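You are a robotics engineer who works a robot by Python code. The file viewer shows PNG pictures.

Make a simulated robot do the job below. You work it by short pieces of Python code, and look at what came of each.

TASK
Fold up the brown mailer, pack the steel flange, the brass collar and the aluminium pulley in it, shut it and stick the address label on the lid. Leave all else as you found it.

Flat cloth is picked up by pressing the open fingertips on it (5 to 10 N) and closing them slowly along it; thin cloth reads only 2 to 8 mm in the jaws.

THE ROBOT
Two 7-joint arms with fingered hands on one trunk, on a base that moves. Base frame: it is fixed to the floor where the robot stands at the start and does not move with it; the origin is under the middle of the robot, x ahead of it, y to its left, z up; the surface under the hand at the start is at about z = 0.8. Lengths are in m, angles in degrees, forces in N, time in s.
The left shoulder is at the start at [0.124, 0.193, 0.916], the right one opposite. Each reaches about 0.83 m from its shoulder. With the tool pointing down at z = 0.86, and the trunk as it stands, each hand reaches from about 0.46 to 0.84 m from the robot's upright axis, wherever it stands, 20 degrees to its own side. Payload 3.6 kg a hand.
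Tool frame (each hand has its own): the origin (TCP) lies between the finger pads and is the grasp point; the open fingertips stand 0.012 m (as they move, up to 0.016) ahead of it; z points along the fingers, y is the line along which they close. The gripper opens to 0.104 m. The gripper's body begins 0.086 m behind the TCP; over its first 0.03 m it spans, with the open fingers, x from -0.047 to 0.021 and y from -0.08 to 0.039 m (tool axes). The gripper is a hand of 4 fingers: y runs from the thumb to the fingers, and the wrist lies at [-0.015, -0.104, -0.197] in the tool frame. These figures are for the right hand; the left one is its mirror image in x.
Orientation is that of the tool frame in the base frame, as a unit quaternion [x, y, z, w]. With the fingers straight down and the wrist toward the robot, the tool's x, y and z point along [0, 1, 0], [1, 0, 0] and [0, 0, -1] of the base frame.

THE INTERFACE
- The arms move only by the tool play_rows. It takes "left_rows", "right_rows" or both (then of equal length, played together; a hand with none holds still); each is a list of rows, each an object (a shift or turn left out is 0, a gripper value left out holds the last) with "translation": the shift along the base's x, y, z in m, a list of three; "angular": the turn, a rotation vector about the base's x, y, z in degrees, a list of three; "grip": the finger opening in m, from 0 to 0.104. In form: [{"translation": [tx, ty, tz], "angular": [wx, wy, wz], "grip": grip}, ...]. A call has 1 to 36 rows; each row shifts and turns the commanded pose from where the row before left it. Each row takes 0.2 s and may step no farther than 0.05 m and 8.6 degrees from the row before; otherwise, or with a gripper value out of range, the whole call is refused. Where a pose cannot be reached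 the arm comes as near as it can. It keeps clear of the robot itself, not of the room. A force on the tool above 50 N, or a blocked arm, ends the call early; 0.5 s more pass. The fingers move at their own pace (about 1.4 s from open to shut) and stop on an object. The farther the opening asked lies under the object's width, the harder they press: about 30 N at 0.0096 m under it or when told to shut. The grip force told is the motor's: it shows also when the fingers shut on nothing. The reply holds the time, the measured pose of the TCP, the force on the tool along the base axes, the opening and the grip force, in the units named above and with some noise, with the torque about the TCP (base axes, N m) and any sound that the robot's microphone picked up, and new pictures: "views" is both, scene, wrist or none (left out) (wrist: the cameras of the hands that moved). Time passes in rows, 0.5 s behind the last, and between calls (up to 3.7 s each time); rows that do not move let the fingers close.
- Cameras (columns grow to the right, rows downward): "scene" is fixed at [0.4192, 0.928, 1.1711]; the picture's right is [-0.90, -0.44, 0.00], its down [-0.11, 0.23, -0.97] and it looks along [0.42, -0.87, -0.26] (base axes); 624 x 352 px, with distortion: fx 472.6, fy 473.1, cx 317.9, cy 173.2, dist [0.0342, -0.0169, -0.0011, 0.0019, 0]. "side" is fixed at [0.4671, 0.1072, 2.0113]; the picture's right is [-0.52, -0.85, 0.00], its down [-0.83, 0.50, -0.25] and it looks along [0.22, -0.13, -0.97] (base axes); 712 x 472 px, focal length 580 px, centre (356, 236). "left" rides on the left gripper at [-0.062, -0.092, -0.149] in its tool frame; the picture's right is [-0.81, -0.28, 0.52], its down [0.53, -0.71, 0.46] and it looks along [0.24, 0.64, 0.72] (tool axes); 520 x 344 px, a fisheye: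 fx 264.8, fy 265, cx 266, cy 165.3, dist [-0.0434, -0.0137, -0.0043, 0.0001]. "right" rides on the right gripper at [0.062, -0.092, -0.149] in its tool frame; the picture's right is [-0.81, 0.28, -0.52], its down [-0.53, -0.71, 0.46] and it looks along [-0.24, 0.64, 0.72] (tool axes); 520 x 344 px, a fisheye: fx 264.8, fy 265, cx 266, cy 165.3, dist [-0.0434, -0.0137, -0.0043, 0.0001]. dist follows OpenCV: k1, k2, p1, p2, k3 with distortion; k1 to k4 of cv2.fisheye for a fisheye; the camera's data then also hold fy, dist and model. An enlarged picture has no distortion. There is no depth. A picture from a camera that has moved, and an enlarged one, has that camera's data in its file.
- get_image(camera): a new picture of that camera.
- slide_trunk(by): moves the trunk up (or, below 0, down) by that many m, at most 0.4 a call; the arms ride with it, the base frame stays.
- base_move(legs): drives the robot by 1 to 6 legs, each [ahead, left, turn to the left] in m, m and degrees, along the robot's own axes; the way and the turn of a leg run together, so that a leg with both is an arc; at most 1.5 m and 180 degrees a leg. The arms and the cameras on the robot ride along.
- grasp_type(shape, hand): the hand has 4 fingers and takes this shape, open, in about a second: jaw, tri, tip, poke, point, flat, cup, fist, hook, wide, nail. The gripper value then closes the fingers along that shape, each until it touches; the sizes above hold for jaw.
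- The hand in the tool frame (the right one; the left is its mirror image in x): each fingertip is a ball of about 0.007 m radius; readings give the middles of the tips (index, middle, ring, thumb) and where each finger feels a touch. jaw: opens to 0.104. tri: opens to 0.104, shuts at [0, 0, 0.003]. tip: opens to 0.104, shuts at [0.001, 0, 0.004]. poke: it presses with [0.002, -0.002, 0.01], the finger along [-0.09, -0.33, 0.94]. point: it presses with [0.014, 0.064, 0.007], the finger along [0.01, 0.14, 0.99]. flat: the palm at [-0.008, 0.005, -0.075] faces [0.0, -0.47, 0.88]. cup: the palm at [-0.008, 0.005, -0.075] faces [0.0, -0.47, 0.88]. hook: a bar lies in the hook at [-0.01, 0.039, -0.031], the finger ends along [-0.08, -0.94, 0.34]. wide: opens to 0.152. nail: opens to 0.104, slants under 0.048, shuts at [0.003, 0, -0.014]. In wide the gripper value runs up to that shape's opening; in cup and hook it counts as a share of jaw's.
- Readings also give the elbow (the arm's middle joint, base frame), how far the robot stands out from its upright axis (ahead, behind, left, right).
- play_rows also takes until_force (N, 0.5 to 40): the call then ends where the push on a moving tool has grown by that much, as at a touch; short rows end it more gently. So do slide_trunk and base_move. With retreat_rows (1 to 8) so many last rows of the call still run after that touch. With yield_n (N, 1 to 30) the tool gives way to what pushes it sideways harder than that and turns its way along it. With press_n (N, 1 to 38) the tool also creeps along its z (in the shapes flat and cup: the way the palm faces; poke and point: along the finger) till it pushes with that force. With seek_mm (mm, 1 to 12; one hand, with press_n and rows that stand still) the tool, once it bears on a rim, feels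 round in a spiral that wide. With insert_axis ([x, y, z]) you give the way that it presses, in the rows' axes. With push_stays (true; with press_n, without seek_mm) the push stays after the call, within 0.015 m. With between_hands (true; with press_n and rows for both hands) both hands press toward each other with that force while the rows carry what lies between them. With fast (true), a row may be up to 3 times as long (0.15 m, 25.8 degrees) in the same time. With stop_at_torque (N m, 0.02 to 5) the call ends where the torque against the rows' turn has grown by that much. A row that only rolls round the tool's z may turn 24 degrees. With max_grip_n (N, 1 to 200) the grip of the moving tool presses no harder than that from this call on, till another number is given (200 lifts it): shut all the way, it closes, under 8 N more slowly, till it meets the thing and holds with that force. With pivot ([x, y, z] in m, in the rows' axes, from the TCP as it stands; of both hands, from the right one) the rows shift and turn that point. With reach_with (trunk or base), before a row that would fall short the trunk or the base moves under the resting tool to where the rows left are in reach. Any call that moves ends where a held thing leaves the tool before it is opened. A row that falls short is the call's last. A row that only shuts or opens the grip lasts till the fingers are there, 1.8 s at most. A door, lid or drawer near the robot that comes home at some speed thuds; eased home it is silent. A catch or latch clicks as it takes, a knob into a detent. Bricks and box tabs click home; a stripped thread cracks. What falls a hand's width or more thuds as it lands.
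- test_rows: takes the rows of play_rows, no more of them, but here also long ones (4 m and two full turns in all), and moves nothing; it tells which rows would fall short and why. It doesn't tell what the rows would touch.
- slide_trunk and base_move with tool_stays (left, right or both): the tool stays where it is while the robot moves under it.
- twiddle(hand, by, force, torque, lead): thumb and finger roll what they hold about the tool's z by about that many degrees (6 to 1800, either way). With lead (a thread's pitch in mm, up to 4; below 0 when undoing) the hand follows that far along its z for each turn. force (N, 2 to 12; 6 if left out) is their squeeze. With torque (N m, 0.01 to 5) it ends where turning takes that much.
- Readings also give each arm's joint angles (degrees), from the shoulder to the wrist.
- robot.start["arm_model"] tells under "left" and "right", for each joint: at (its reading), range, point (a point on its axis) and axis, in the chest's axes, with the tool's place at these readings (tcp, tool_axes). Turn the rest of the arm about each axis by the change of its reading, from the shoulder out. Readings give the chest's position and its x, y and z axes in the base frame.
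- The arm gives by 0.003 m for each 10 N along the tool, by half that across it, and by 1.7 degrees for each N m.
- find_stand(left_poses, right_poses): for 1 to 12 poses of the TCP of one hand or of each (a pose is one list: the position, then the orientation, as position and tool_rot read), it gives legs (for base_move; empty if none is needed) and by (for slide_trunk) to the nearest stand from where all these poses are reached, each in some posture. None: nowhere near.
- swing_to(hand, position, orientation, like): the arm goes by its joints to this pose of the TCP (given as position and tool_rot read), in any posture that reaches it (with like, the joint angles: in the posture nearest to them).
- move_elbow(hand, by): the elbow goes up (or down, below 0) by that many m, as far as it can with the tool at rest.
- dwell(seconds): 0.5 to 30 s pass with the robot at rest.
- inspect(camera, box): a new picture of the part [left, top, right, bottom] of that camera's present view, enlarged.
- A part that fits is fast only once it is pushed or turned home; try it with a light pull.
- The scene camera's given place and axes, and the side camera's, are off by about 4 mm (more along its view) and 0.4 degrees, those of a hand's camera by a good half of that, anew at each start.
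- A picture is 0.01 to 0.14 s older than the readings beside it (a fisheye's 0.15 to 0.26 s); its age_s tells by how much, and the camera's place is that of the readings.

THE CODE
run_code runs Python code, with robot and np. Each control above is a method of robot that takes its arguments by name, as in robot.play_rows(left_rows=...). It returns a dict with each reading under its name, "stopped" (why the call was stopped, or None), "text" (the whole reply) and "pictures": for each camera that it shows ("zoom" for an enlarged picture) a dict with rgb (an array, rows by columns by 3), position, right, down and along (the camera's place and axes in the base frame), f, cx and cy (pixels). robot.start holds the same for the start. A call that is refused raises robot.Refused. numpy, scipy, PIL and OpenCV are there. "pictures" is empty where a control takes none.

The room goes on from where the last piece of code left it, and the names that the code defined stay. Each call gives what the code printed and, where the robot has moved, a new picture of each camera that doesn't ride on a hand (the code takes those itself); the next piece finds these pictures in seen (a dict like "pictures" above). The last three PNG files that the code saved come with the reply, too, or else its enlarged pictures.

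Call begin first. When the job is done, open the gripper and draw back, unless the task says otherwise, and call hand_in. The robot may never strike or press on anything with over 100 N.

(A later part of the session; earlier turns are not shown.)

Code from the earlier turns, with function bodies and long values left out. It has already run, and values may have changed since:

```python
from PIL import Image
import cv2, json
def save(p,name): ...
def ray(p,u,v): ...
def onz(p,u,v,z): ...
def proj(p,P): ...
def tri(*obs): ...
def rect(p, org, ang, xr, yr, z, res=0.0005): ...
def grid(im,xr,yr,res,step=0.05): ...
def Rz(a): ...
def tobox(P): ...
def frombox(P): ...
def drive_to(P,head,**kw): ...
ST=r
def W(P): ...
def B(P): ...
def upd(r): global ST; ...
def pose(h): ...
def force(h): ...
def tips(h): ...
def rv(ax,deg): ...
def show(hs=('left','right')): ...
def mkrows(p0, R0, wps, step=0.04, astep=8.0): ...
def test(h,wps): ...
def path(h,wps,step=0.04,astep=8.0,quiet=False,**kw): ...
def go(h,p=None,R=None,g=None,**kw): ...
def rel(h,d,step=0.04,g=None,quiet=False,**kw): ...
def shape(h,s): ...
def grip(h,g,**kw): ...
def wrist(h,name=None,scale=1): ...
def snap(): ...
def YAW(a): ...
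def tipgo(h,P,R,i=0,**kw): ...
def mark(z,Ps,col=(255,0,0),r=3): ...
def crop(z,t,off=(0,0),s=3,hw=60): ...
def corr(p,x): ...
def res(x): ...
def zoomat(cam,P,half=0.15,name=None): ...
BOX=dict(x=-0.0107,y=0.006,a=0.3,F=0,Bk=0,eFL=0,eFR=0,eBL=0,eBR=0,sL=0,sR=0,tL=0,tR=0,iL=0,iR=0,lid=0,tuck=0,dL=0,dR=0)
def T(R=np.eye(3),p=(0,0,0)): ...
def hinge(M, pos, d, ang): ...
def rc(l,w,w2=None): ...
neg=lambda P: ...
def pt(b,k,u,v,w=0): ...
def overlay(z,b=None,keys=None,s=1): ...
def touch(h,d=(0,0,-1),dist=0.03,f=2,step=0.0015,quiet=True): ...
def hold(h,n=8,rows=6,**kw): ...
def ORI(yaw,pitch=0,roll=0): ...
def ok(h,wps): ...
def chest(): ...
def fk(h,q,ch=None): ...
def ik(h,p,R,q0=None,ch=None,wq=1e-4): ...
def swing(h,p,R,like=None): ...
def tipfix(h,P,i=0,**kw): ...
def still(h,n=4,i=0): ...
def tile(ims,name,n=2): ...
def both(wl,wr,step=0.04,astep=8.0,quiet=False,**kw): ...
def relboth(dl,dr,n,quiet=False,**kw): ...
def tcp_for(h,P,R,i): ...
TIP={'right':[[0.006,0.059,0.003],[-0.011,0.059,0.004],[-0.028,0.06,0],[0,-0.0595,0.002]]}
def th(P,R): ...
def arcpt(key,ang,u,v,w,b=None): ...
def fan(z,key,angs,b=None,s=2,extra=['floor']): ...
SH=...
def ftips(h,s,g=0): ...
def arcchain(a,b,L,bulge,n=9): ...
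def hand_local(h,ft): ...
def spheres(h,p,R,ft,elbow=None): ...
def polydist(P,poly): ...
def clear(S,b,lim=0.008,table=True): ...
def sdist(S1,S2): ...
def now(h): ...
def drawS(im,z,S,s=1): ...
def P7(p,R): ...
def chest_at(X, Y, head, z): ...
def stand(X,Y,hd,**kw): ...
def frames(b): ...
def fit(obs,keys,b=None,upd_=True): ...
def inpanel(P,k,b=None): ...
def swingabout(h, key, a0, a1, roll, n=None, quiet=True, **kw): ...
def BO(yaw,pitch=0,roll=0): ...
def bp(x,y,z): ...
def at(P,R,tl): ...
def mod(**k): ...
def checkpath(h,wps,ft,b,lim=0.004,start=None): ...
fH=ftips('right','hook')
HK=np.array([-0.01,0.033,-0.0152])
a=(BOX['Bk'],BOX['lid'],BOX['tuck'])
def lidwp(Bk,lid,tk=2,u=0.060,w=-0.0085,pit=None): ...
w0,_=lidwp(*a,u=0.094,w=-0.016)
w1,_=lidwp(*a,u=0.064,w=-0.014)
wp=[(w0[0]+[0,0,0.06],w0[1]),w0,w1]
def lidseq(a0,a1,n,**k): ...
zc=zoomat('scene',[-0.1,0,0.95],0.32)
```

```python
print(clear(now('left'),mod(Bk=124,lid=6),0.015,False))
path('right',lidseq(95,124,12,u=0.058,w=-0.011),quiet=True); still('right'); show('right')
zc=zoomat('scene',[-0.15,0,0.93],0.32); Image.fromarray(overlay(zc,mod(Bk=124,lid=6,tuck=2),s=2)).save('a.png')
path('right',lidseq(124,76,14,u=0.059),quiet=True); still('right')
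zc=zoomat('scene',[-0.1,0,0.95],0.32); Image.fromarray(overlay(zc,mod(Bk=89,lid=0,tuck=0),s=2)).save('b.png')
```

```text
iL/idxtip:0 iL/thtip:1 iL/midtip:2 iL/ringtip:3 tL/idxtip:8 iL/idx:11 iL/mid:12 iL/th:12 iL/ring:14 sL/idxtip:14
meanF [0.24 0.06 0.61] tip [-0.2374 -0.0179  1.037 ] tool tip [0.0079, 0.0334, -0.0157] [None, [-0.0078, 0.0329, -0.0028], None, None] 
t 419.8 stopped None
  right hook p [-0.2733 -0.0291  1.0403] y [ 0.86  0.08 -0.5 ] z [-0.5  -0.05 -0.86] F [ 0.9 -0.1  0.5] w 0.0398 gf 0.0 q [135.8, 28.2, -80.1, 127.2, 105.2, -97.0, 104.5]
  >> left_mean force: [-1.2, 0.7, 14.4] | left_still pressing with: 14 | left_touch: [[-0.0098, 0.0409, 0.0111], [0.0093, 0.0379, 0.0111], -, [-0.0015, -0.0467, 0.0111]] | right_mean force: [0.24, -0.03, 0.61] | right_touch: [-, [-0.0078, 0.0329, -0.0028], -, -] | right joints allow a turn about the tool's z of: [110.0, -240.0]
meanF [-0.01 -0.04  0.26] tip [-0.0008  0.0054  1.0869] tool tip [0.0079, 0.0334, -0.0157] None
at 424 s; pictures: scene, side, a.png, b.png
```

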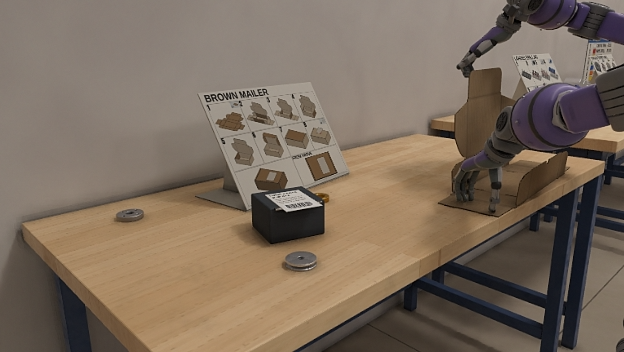

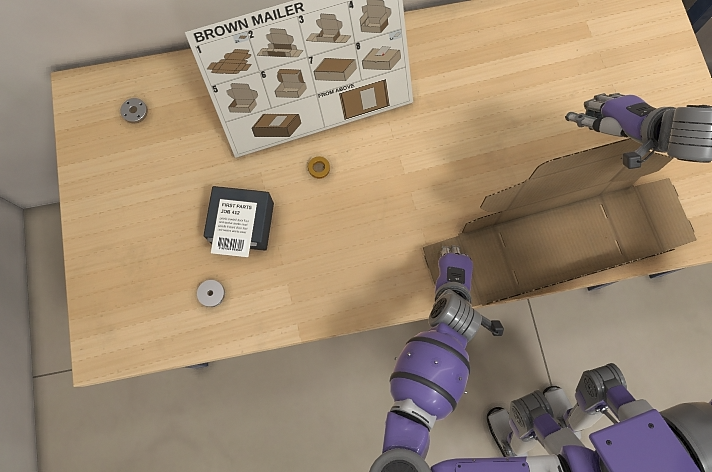

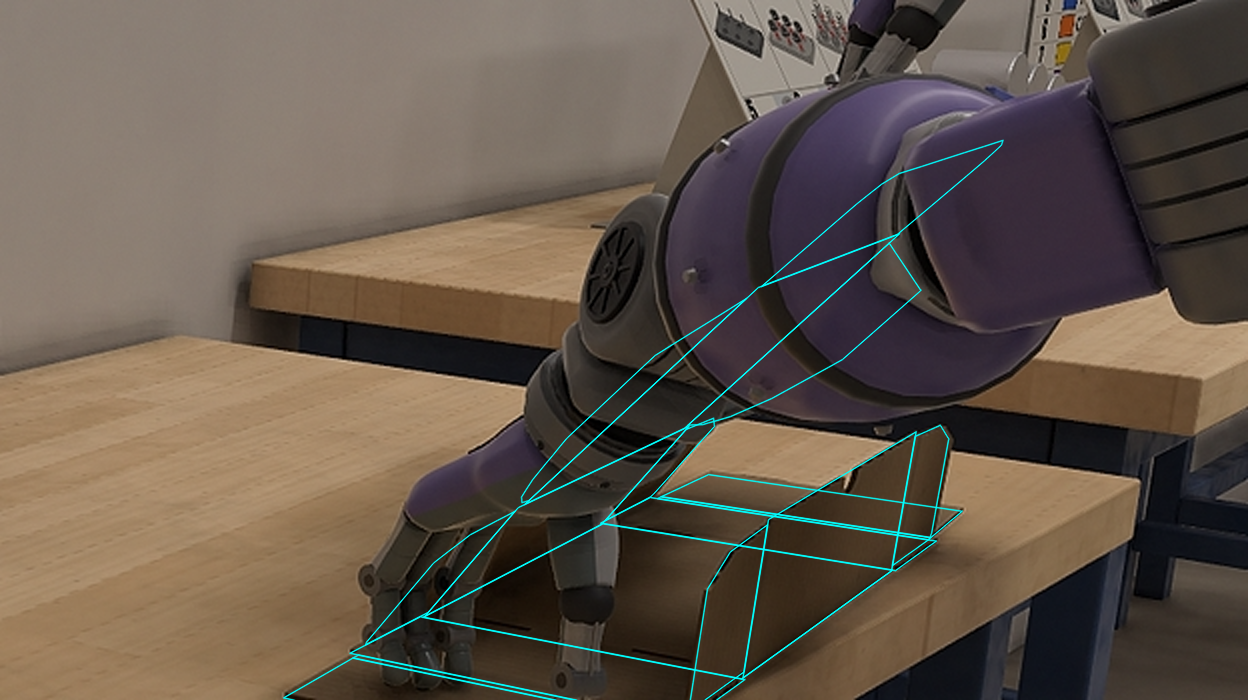

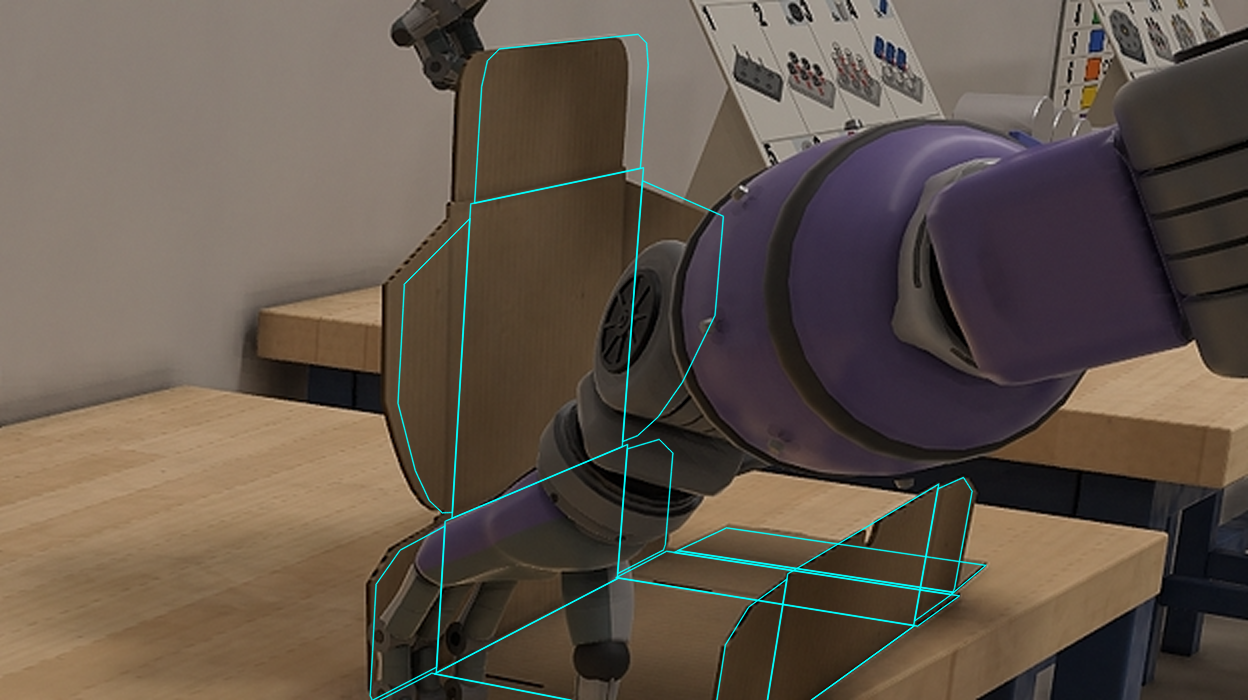

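```python
path('right',lidseq(76,128,16,u=0.058,w=-0.011),quiet=True); still('right')
path('right',lidseq(128,80,14,u=0.059),quiet=True)
rel('right',[0.01,0,0.05],quiet=True)
go('right',[-0.05,-0.36,1.12],ORI(20,0),quiet=True)
rel('left',[0,0.01,0.1],quiet=True); go('left',[-0.2,0.45,1.02],ORI(-20),quiet=True)
BOX.update(Bk=89.5,lid=0,tuck=0)
zs=zoomat('side',[-0.12,0,0.88],0.33); zc=zoomat('scene',[-0.12,0,0.95],0.32)
Image.fromarray(overlay(zs,s=2)).save('a.png'); Image.fromarray(overlay(zc,s=2)).save('b.png'); show()
```

```text
meanF [0.41 0.21 0.54] tip [-0.253  -0.0194  1.0232] tool tip [0.0079, 0.0334, -0.0157] [None, [-0.0097, 0.0333, -0.0032], None, None] 
t 437.6 stopped None
  left jaw p [-0.2005  0.4489  1.0202] y [ 0.94 -0.34  0.  ] z [ 0. -0. -1.] F [-0.6  0.1  0.1] w 0.065 gf 0.0 q [108.6, 91.6, -64.9, 96.1, 107.4, -69.6, -25.5]
  right hook p [-0.0481 -0.3625  1.1181] y [ 0.94  0.34 -0.  ] z [-0. -0. -1.] F [-0.2  0.7 -0.5] w 0.0399 gf 0.1 q [136.5, 81.3, -75.0, 104.2, 91.9, -83.6, 13.3]
  >> left joints allow a turn about the tool's z of: [80.0, -200.0]
at 438 s; pictures: scene, side, a.png, b.png
```

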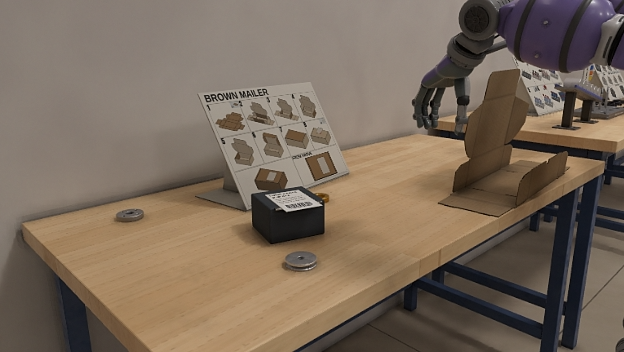

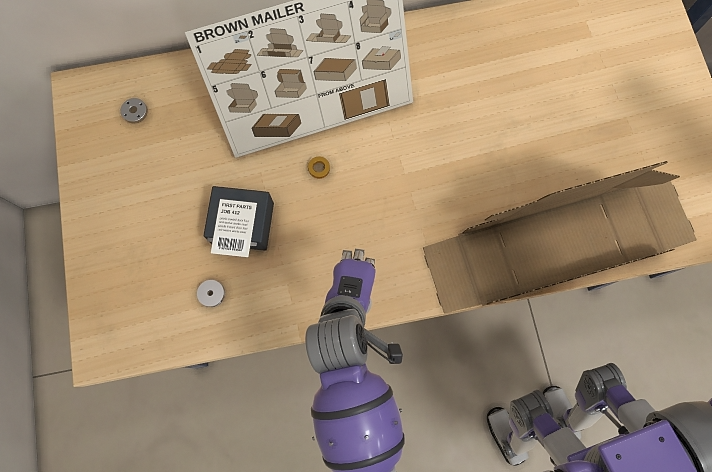

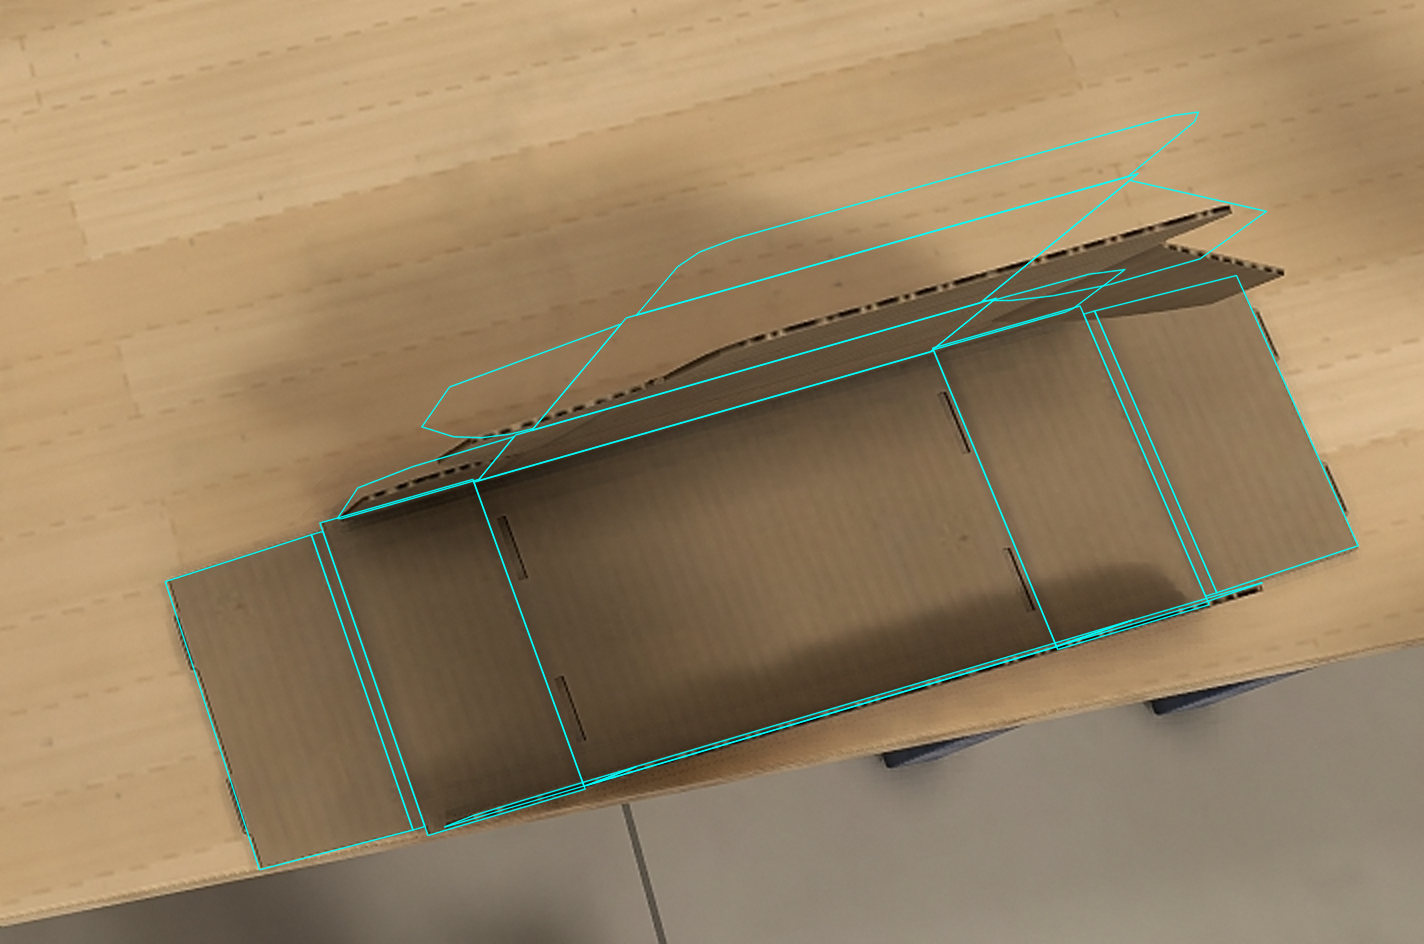

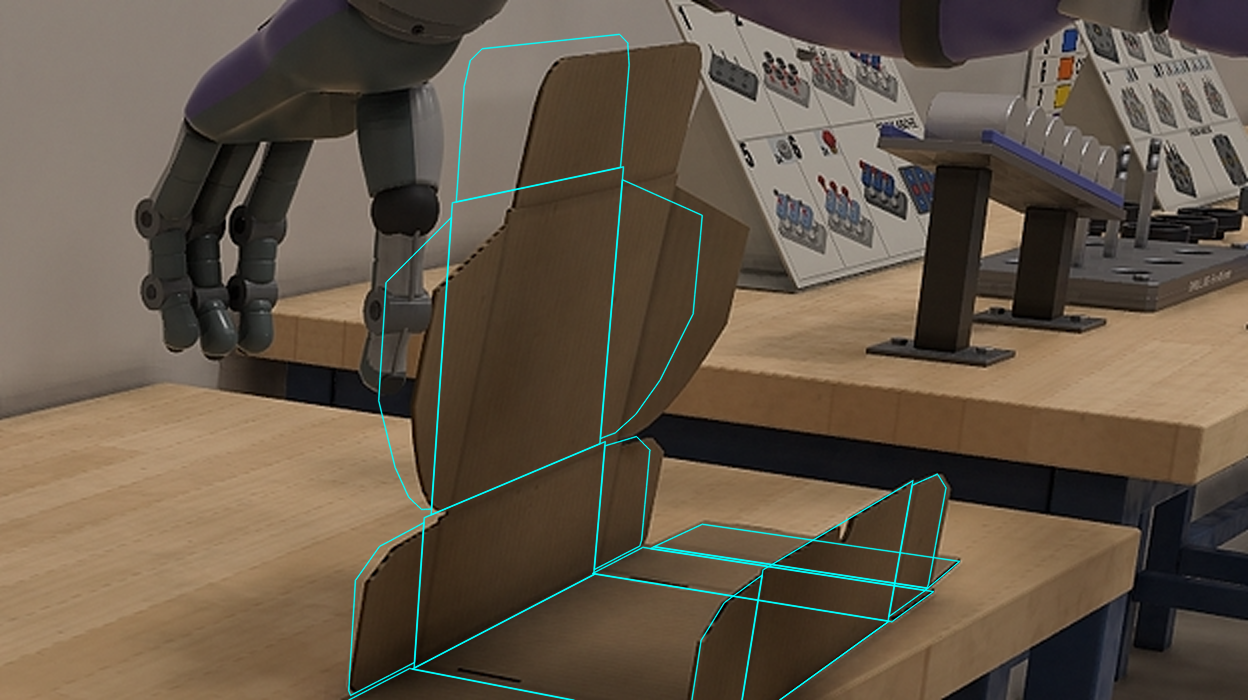

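```python
fit([(zs,2,1283,272,'dR',0.069,0.124),(zc,2,749,227,'dR',0.069,0.124),(zc,2,510,210,'lid',0.155,0.1125),(zc,2,435,291,'dL',0.069,-0.124),(zs,2,440,460,'dL',0.069,-0.124),(zc,2,444,513,'Bk',0.078,0.1205),(zc,2,553,62,'tuck',0.067,0.103),(zc,2,697,45,'tuck',0.067,-0.103),(zc,2,766,570,'F',0.078,-0.1205)],['Bk','lid','dR','dL','tuck','F'])
HL=(bp(-0.015,0.03,0.8145),BO(-80))
wp=[(bp(-0.03,0.25,0.98),BO(-50)),(HL[0]+[0,0,0.13],HL[1]),(HL[0]+[0,0,0.012],HL[1])]
checkpath('left',wp,ST['left_fingertips'],BOX)
if ok('left',wp): path('left',wp,quiet=True); touch('left',f=2.5); hold('left',14); print(clear(now('left'),BOX,0.02,False))
shape('right','jaw'); grip('right',0.104)
def topwp(Bk,i=3,w=0.0085,lid=0,pit=0):
    b=mod(Bk=Bk,lid=lid,tuck=0); return at(pt(b,'tuck',0.058,-0.05,w),BO(0,pit),TIP['right'][i])
w0=topwp(BOX['Bk'],w=0.03,lid=BOX['lid']); wp=[(w0[0]+[0,-0.1,0.05],w0[1]),(w0[0]+[0,0,0.05],w0[1]),w0]
checkpath('right',wp,ftips('right','jaw',0.104),BOX); ok('right',wp+[topwp(75),topwp(55)]); print(sdist(now('left'),spheres('right',*w0,ftips('right','jaw',0.104))))
```

```text
{'Bk': 96.2664, 'lid': 0.6113, 'dR': 21.1497, 'dL': 0.906, 'tuck': 0.6022, 'F': 86.3811} [ 0.9 -0.1  0.2 -0.4  0.2 -0.2  2.  -0.4 12.5 -6.2 -1.3  4.1 -2.4  2.7  1.6  2.  -0.   0. ]
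clear
every row is in reach
t 445.3 stopped None
  left jaw p [-0.16    0.0322  0.8151] y [ 0.27 -0.96  0.  ] z [ 0.01 -0.   -1.  ] F [-1.   1.5 13.9] w 0.0655 gf 0.0 q [96.4, 43.9, -85.3, 111.5, 81.7, -49.6, -20.8]
  >> left_mean force: [-0.82, 0.61, 12.03] | left_still pressing with: 14 | left_touch: [[-0.0098, 0.0435, 0.0121], [0.0068, 0.0387, 0.0121], -, [-0.0036, -0.0469, 0.011]] | right_mean force: [-0.04, 0.24, -0.1] | left joints allow a turn about the tool's z of: [170.0, -160.0]
floor/idxtip:1 floor/midtip:2 floor/thtip:2 floor/ringtip:4 floor/idx:12 floor/mid:12 floor/th:13 floor/ring:15 dL/wrist:19
right jaw [[0.0058, 0.0552, 0.0033], [-0.0106, 0.0589, 0.0039], [-0.0279, 0.0572, -0.0001], [0.0034, -0.0554, 0.0035]]
right w 0.0999 gf 0.1 [[0.0056, 0.0587, 0.0028], [-0.0106, 0.0589, 0.0039], [-0.0279, 0.0588, 0.0004], [-0.0003, -0.0597, 0.0009]]
clear
every row is in reach
('wrist', 'thtip', np.float64(0.145))
at 447 s; pictures: scene, side
```

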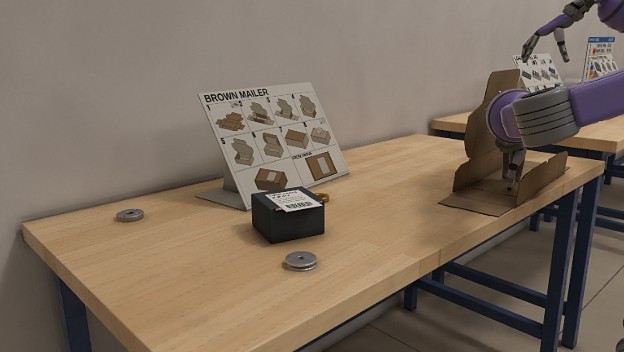

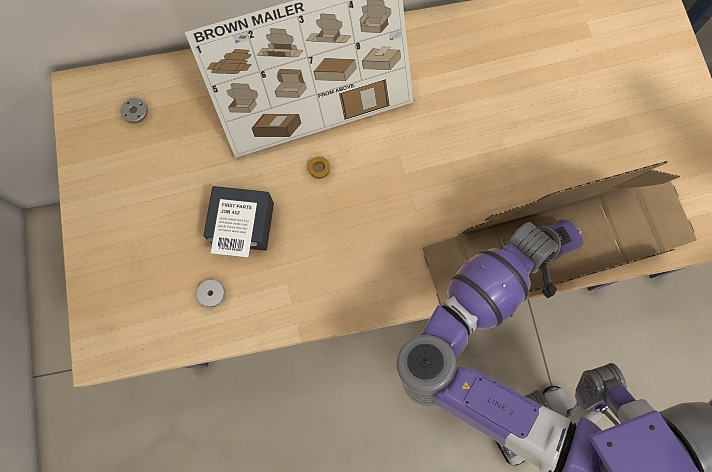

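```python
path('right',wp,quiet=True)
ims=[]
def lidshot(): 
    z=zoomat('scene',bp(0.08,0,1.03),0.16); b=mod(lid=0,tuck=0); im=np.ascontiguousarray(z['rgb'].copy())
    for a in range(80,101,4):
        uv=proj(z,B(pt(mod(Bk=a,lid=0.5,tuck=0),'lid',0.155,0.1125)))[0]; cv2.circle(im,(int(uv[0]),int(uv[1])),2,(255,0,0),-1); cv2.putText(im,str(a),(int(uv[0])-6,int(uv[1])-5),0,0.35,(255,255,0),1)
    return im
ims.append(lidshot())
for tgt in (78,66):
    path('right',[topwp(a) for a in np.linspace(100,tgt,12)],quiet=True); still('right',i=3)
    path('right',[topwp(a) for a in np.linspace(tgt,101,12)],quiet=True); still('right',i=3)
    ims.append(lidshot())
tile(ims,'a.png')
```

```text
meanF [0.1  0.01 0.14] tip [-0.0077 -0.0334  1.09  ] tool tip [-0.0003, -0.0597, 0.0009] None 
meanF [0.03 0.01 0.01] tip [-0.1257 -0.0424  1.0862] tool tip [-0.0003, -0.0597, 0.0009] None 
meanF [-0.05  0.02  0.03] tip [ 0.0517 -0.0282  1.071 ] tool tip [-0.0003, -0.0597, 0.0009] None 
meanF [ 0.08 -0.01  0.01] tip [-0.1244 -0.0441  1.0879] tool tip [-0.0003, -0.0597, 0.0009] None
at 466 s; pictures: scene, side, a.png
```

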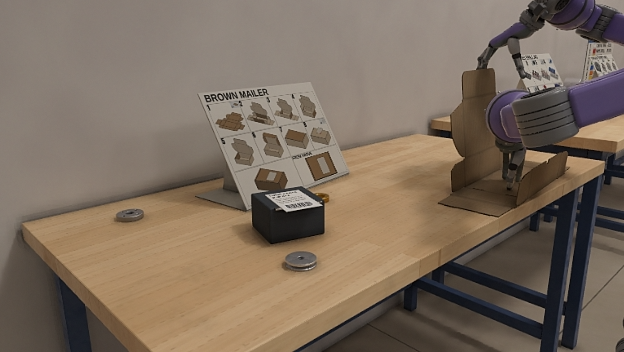

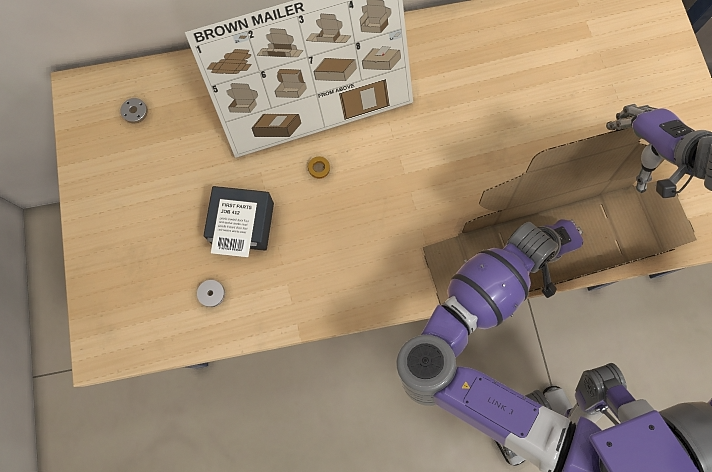

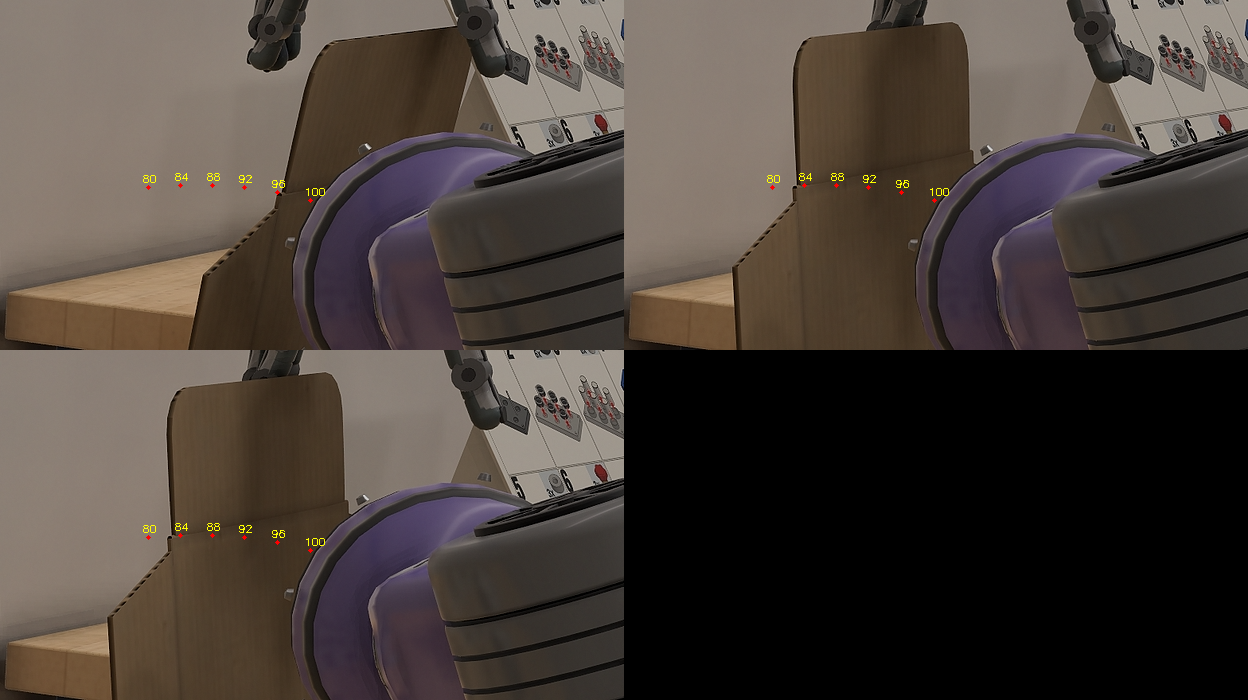

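```python
ims=[]
def fw(Bk): return topwp(Bk,i=1,w=-0.0085)
path('right',[fw(a) for a in np.linspace(83,75,5)],quiet=True); still('right',8,i=1); ims.append(lidshot())
for tgt in (90,97):
    path('right',[fw(a) for a in np.linspace(76,tgt,14)],quiet=True); still('right',8,i=1)
    path('right',[fw(a) for a in np.linspace(tgt,76,16)],quiet=True); still('right',4,i=1)
    ims.append(lidshot())
tile(ims,'a.png')
```

```text
meanF [ 0.08 -0.    0.21] tip [ 0.023  -0.0303  1.079 ] tool tip [-0.0106, 0.0589, 0.0039] None 
meanF [-0.06 -0.17 -0.1 ] tip [-0.0502 -0.0367  1.0938] tool tip [-0.0106, 0.0589, 0.0039] None 
meanF [ 0.11 -0.04  0.08] tip [ 0.0176 -0.0305  1.0794] tool tip [-0.0106, 0.0589, 0.0039] None 
meanF [0.04 0.03 0.06] tip [-0.0872 -0.0394  1.0948] tool tip [-0.0106, 0.0589, 0.0039] None 
meanF [-0.    0.23 -0.1 ] tip [ 0.0186 -0.031   1.0805] tool tip [-0.0106, 0.0589, 0.0039] None
at 488 s; pictures: scene, side, a.png
```

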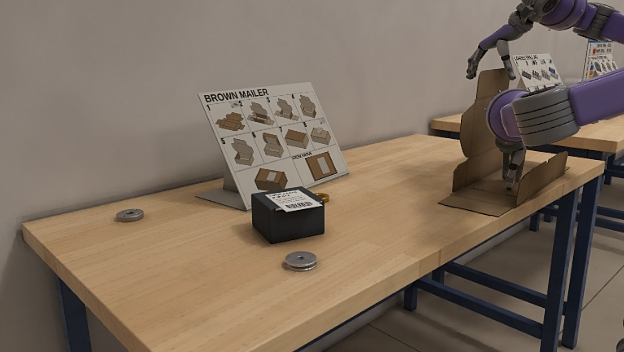

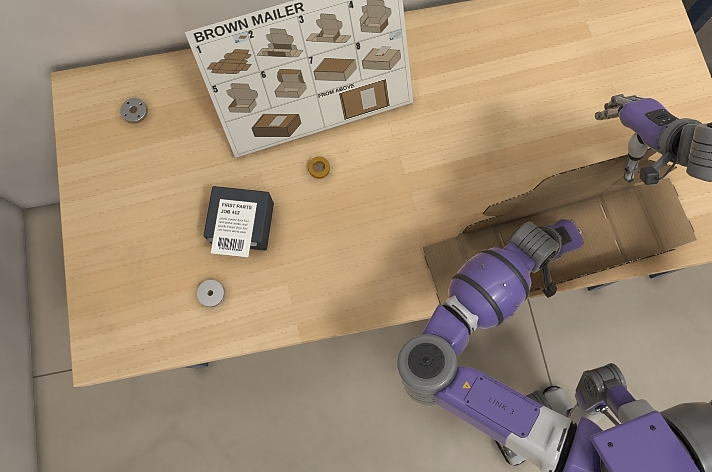

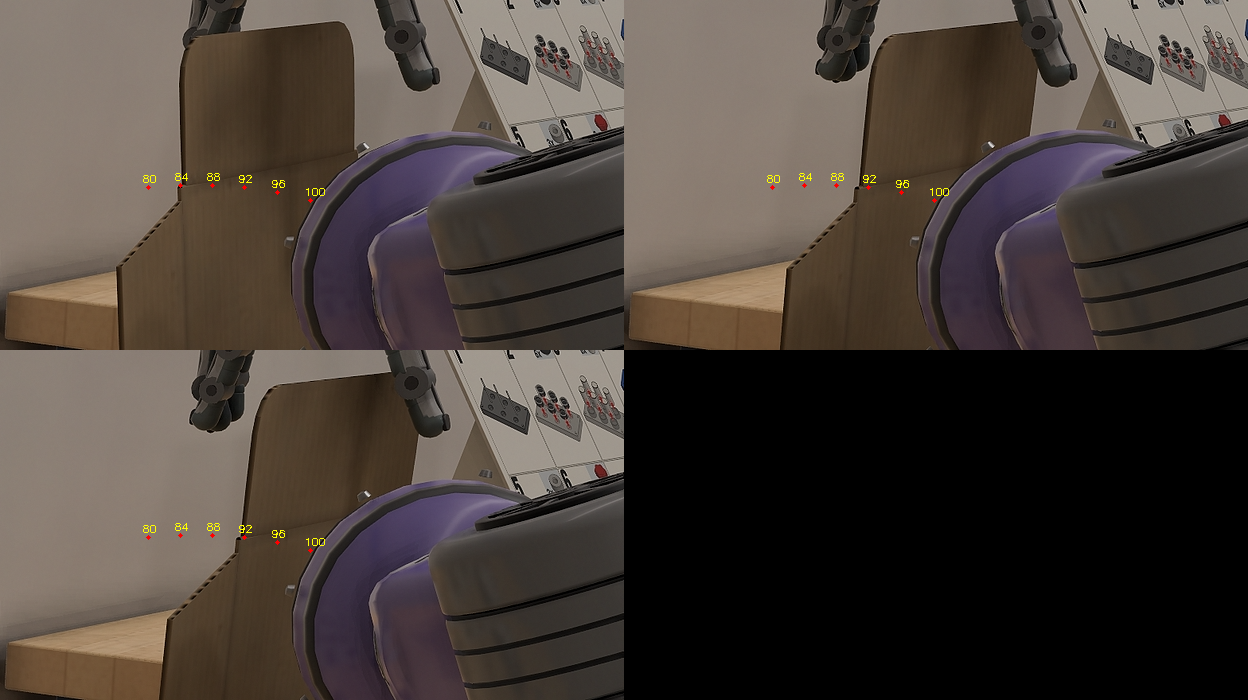

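```python
BOX.update(Bk=91.3,lid=0.5,tuck=0,dL=0.5,dR=21)
rel('right',[0,0,0.04],quiet=True)
g=0.036; fJ=ftips('right','jaw',g)
def twist(yaw,w=-0.0095,s=0.112): return at(pt(BOX,'dR',0.008,s+0.008,w) if False else pt(BOX,'lid',s+0.008,-0.119,w),BO(yaw,0),fJ[0])
for yaw,d in ((35,21),(55,21),(75,0),(95,-20)):
    w=twist(yaw); S=spheres('right',*w,fJ); q,e1,e2=ik('right',*w)
    print(yaw,inpanel(S[1][S[0].index('thtip')],'dR',mod(dR=d)),q.round(),round(e1,3),clear(S,mod(dR=d),0.004))
```

```text
35 [0.0483 0.1222 0.0123] [124.  60. -85. 120.  77. -64.  33.] 0.0 tuck/palm:0 dR/idxtip:3 lid/idxtip:3 dR/thtip:4
55 [ 0.0536  0.1218 -0.0047] [117.  59. -77. 111.  92. -64.   1.] 0.0 dR/thtip:-4 dR/th:-3 tuck/palm:0 dR/idxtip:3 lid/idxtip:3 lid/idx:3 dR/idx:3
75 [ 0.0573  0.1212 -0.0021] [109.  53. -65.  99. 103. -73. -27.] 0.0 dR/thtip:-6 dR/th:-3 tuck/palm:0 lid/idx:1 dR/idx:1 dR/idxtip:1 tuck/idx:2 lid/idxtip:3
95 [0.0602 0.1207 0.0007] [109.  46. -64.  86. 110. -85. -51.] 0.0 dR/thtip:-8 dR/th:-2 dR/idx:-2 dR/idxtip:-2 lid/idx:-2 tuck/idx:-2 tuck/palm:0 lid/idxtip:3
at 489 s; pictures: scene, side
```

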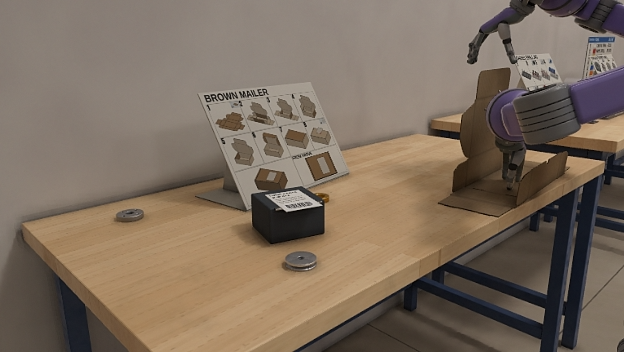

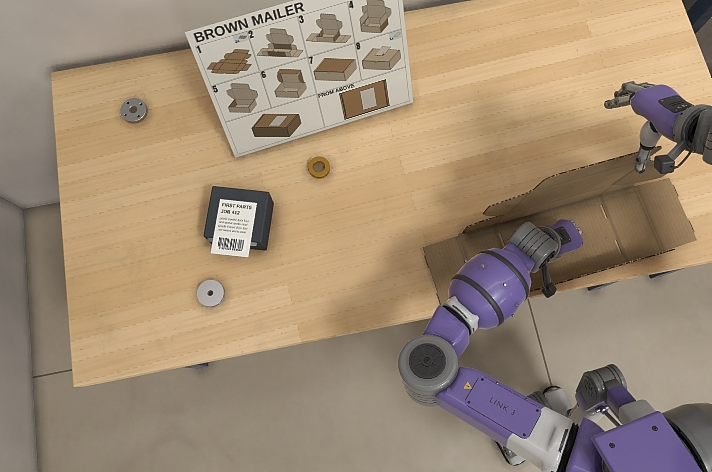

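```python
g=0.03; fJ=ftips('right','jaw',g)
def twist(yaw,w=-0.0105,s=0.112): return at(pt(BOX,'lid',s,-0.127,w),BO(yaw,0),fJ[0])
w0=twist(28,w=-0.014)
wp=[(pose('right')[0]+frames(BOX)['floor'][:3,1]*-0.11,None),(w0[0]+[0,0,0.13],w0[1]),w0]
checkpath('right',wp,fJ,BOX,0.002)
for yaw,d in ((50,10),(70,-10),(85,-25)):
    w=twist(yaw); S=spheres('right',*w,fJ); print(yaw,inpanel(S[1][S[0].index('thtip')],'dR',mod(dR=d)),clear(S,mod(dR=d),0.004))
if ok('right',wp+[twist(50),twist(85)]):
    path('right',wp[:1],quiet=True); grip('right',g); path('right',wp[1:2],quiet=True); path('right',wp[2:],step=0.01,until_force=2.5)
wrist('right','a.png',2)
```

```text
wp2 0.81 dR/thtip:0
wp2 0.88 dR/thtip:-2
wp2 0.94 dR/thtip:-2 dR/th:1
wp2 1.00 dR/thtip:-2 dR/th:0
50 [0.0544 0.1138 0.0044] dR/thtip:-4 dR/th:-3
70 [0.0581 0.1133 0.0094] dR/idxtip:-1 dR/thtip:1 dR/idx:1 dR/th:2
85 [0.0596 0.1129 0.0139] dR/idxtip:-5 dR/idx:-3 lid/idx:2 tuck/idx:3 tuck/palm:3
every row is in reach
right w 0.0302 gf 0.0 [[0.0059, 0.0208, 0.004], [-0.0105, 0.0213, 0.0031], [-0.0283, 0.0229, 0.0008], [-0.0004, -0.0208, 0.0029]]
t 499.3 stopped None
  right jaw p [-0.06   -0.1299  0.9955] y [ 0.83  0.55 -0.  ] z [-0. -0. -1.] F [-0.  -0.2 -0.2] w 0.0298 gf 0.1 q [121.3, 59.0, -82.6, 120.9, 71.8, -68.2, 40.9]
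  >> left_still pressing with: 14 | left_touch: [-, [0.0068, 0.0396, 0.0128], -, [-0.0037, -0.0478, 0.0107]] | right joints allow a turn about the tool's z of: [140.0, -190.0]
at 499 s; pictures: scene, side, a.png
```

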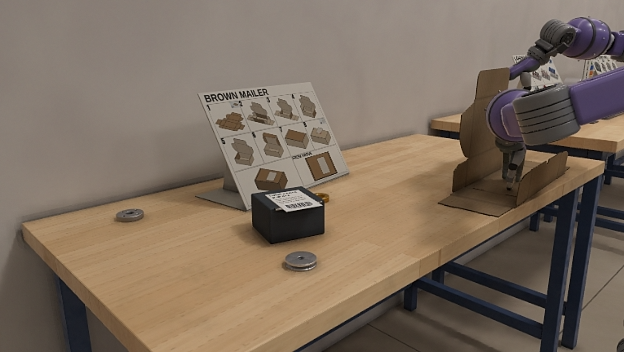

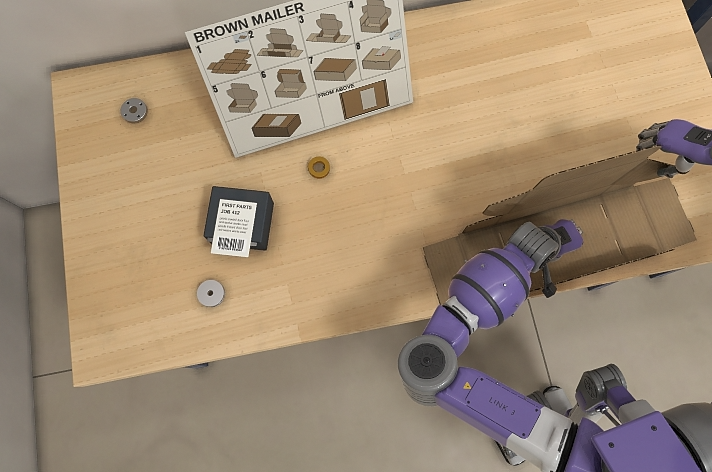

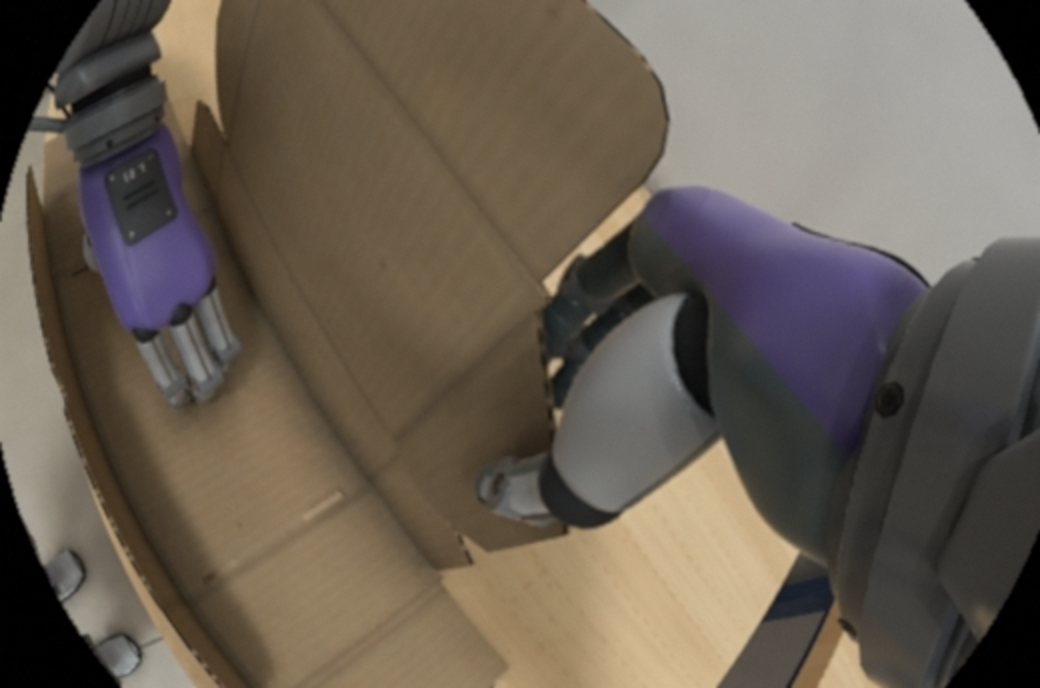

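```python
path('right',[twist(y) for y in np.linspace(28,85,12)],quiet=True); still('right'); wrist('right','a.png',2)
path('right',[twist(y,w=-0.013) for y in np.linspace(85,45,8)],quiet=True); still('right')
grip('right',0.045)
rel('right',[0,0,0.06],step=0.01,quiet=True); rel('right',[0,-0.08,0.02],quiet=True)
zs=zoomat('side',[-0.1,-0.05,0.92],0.26); zc=zoomat('scene',[-0.1,0,0.98],0.26)
BOX.update(dR=-3,Bk=89)
Image.fromarray(overlay(zs,s=2)).save('b.png'); Image.fromarray(overlay(zc,s=2)).save('c.png')
```

```text
meanF [-0.3   4.92  0.42] tip [-0.0493 -0.1128  0.9925] tool tip [0.0071, 0.0221, 0.0043] [[0.0108, 0.0195, 0.0031], None, None, [-0.0054, -0.0198, 0.0026]] 
meanF [-0.27  0.09  0.36] tip [-0.044  -0.1184  0.9914] tool tip [0.0058, 0.0218, 0.0036] None 
right w 0.0436 gf 0.1 [[0.0056, 0.0281, 0.0042], [-0.0118, 0.0292, 0.0043], [-0.028, 0.0291, -0.0003], [0.001, -0.0311, 0.0027]]
at 511 s; pictures: scene, side, a.png, b.png, c.png
```

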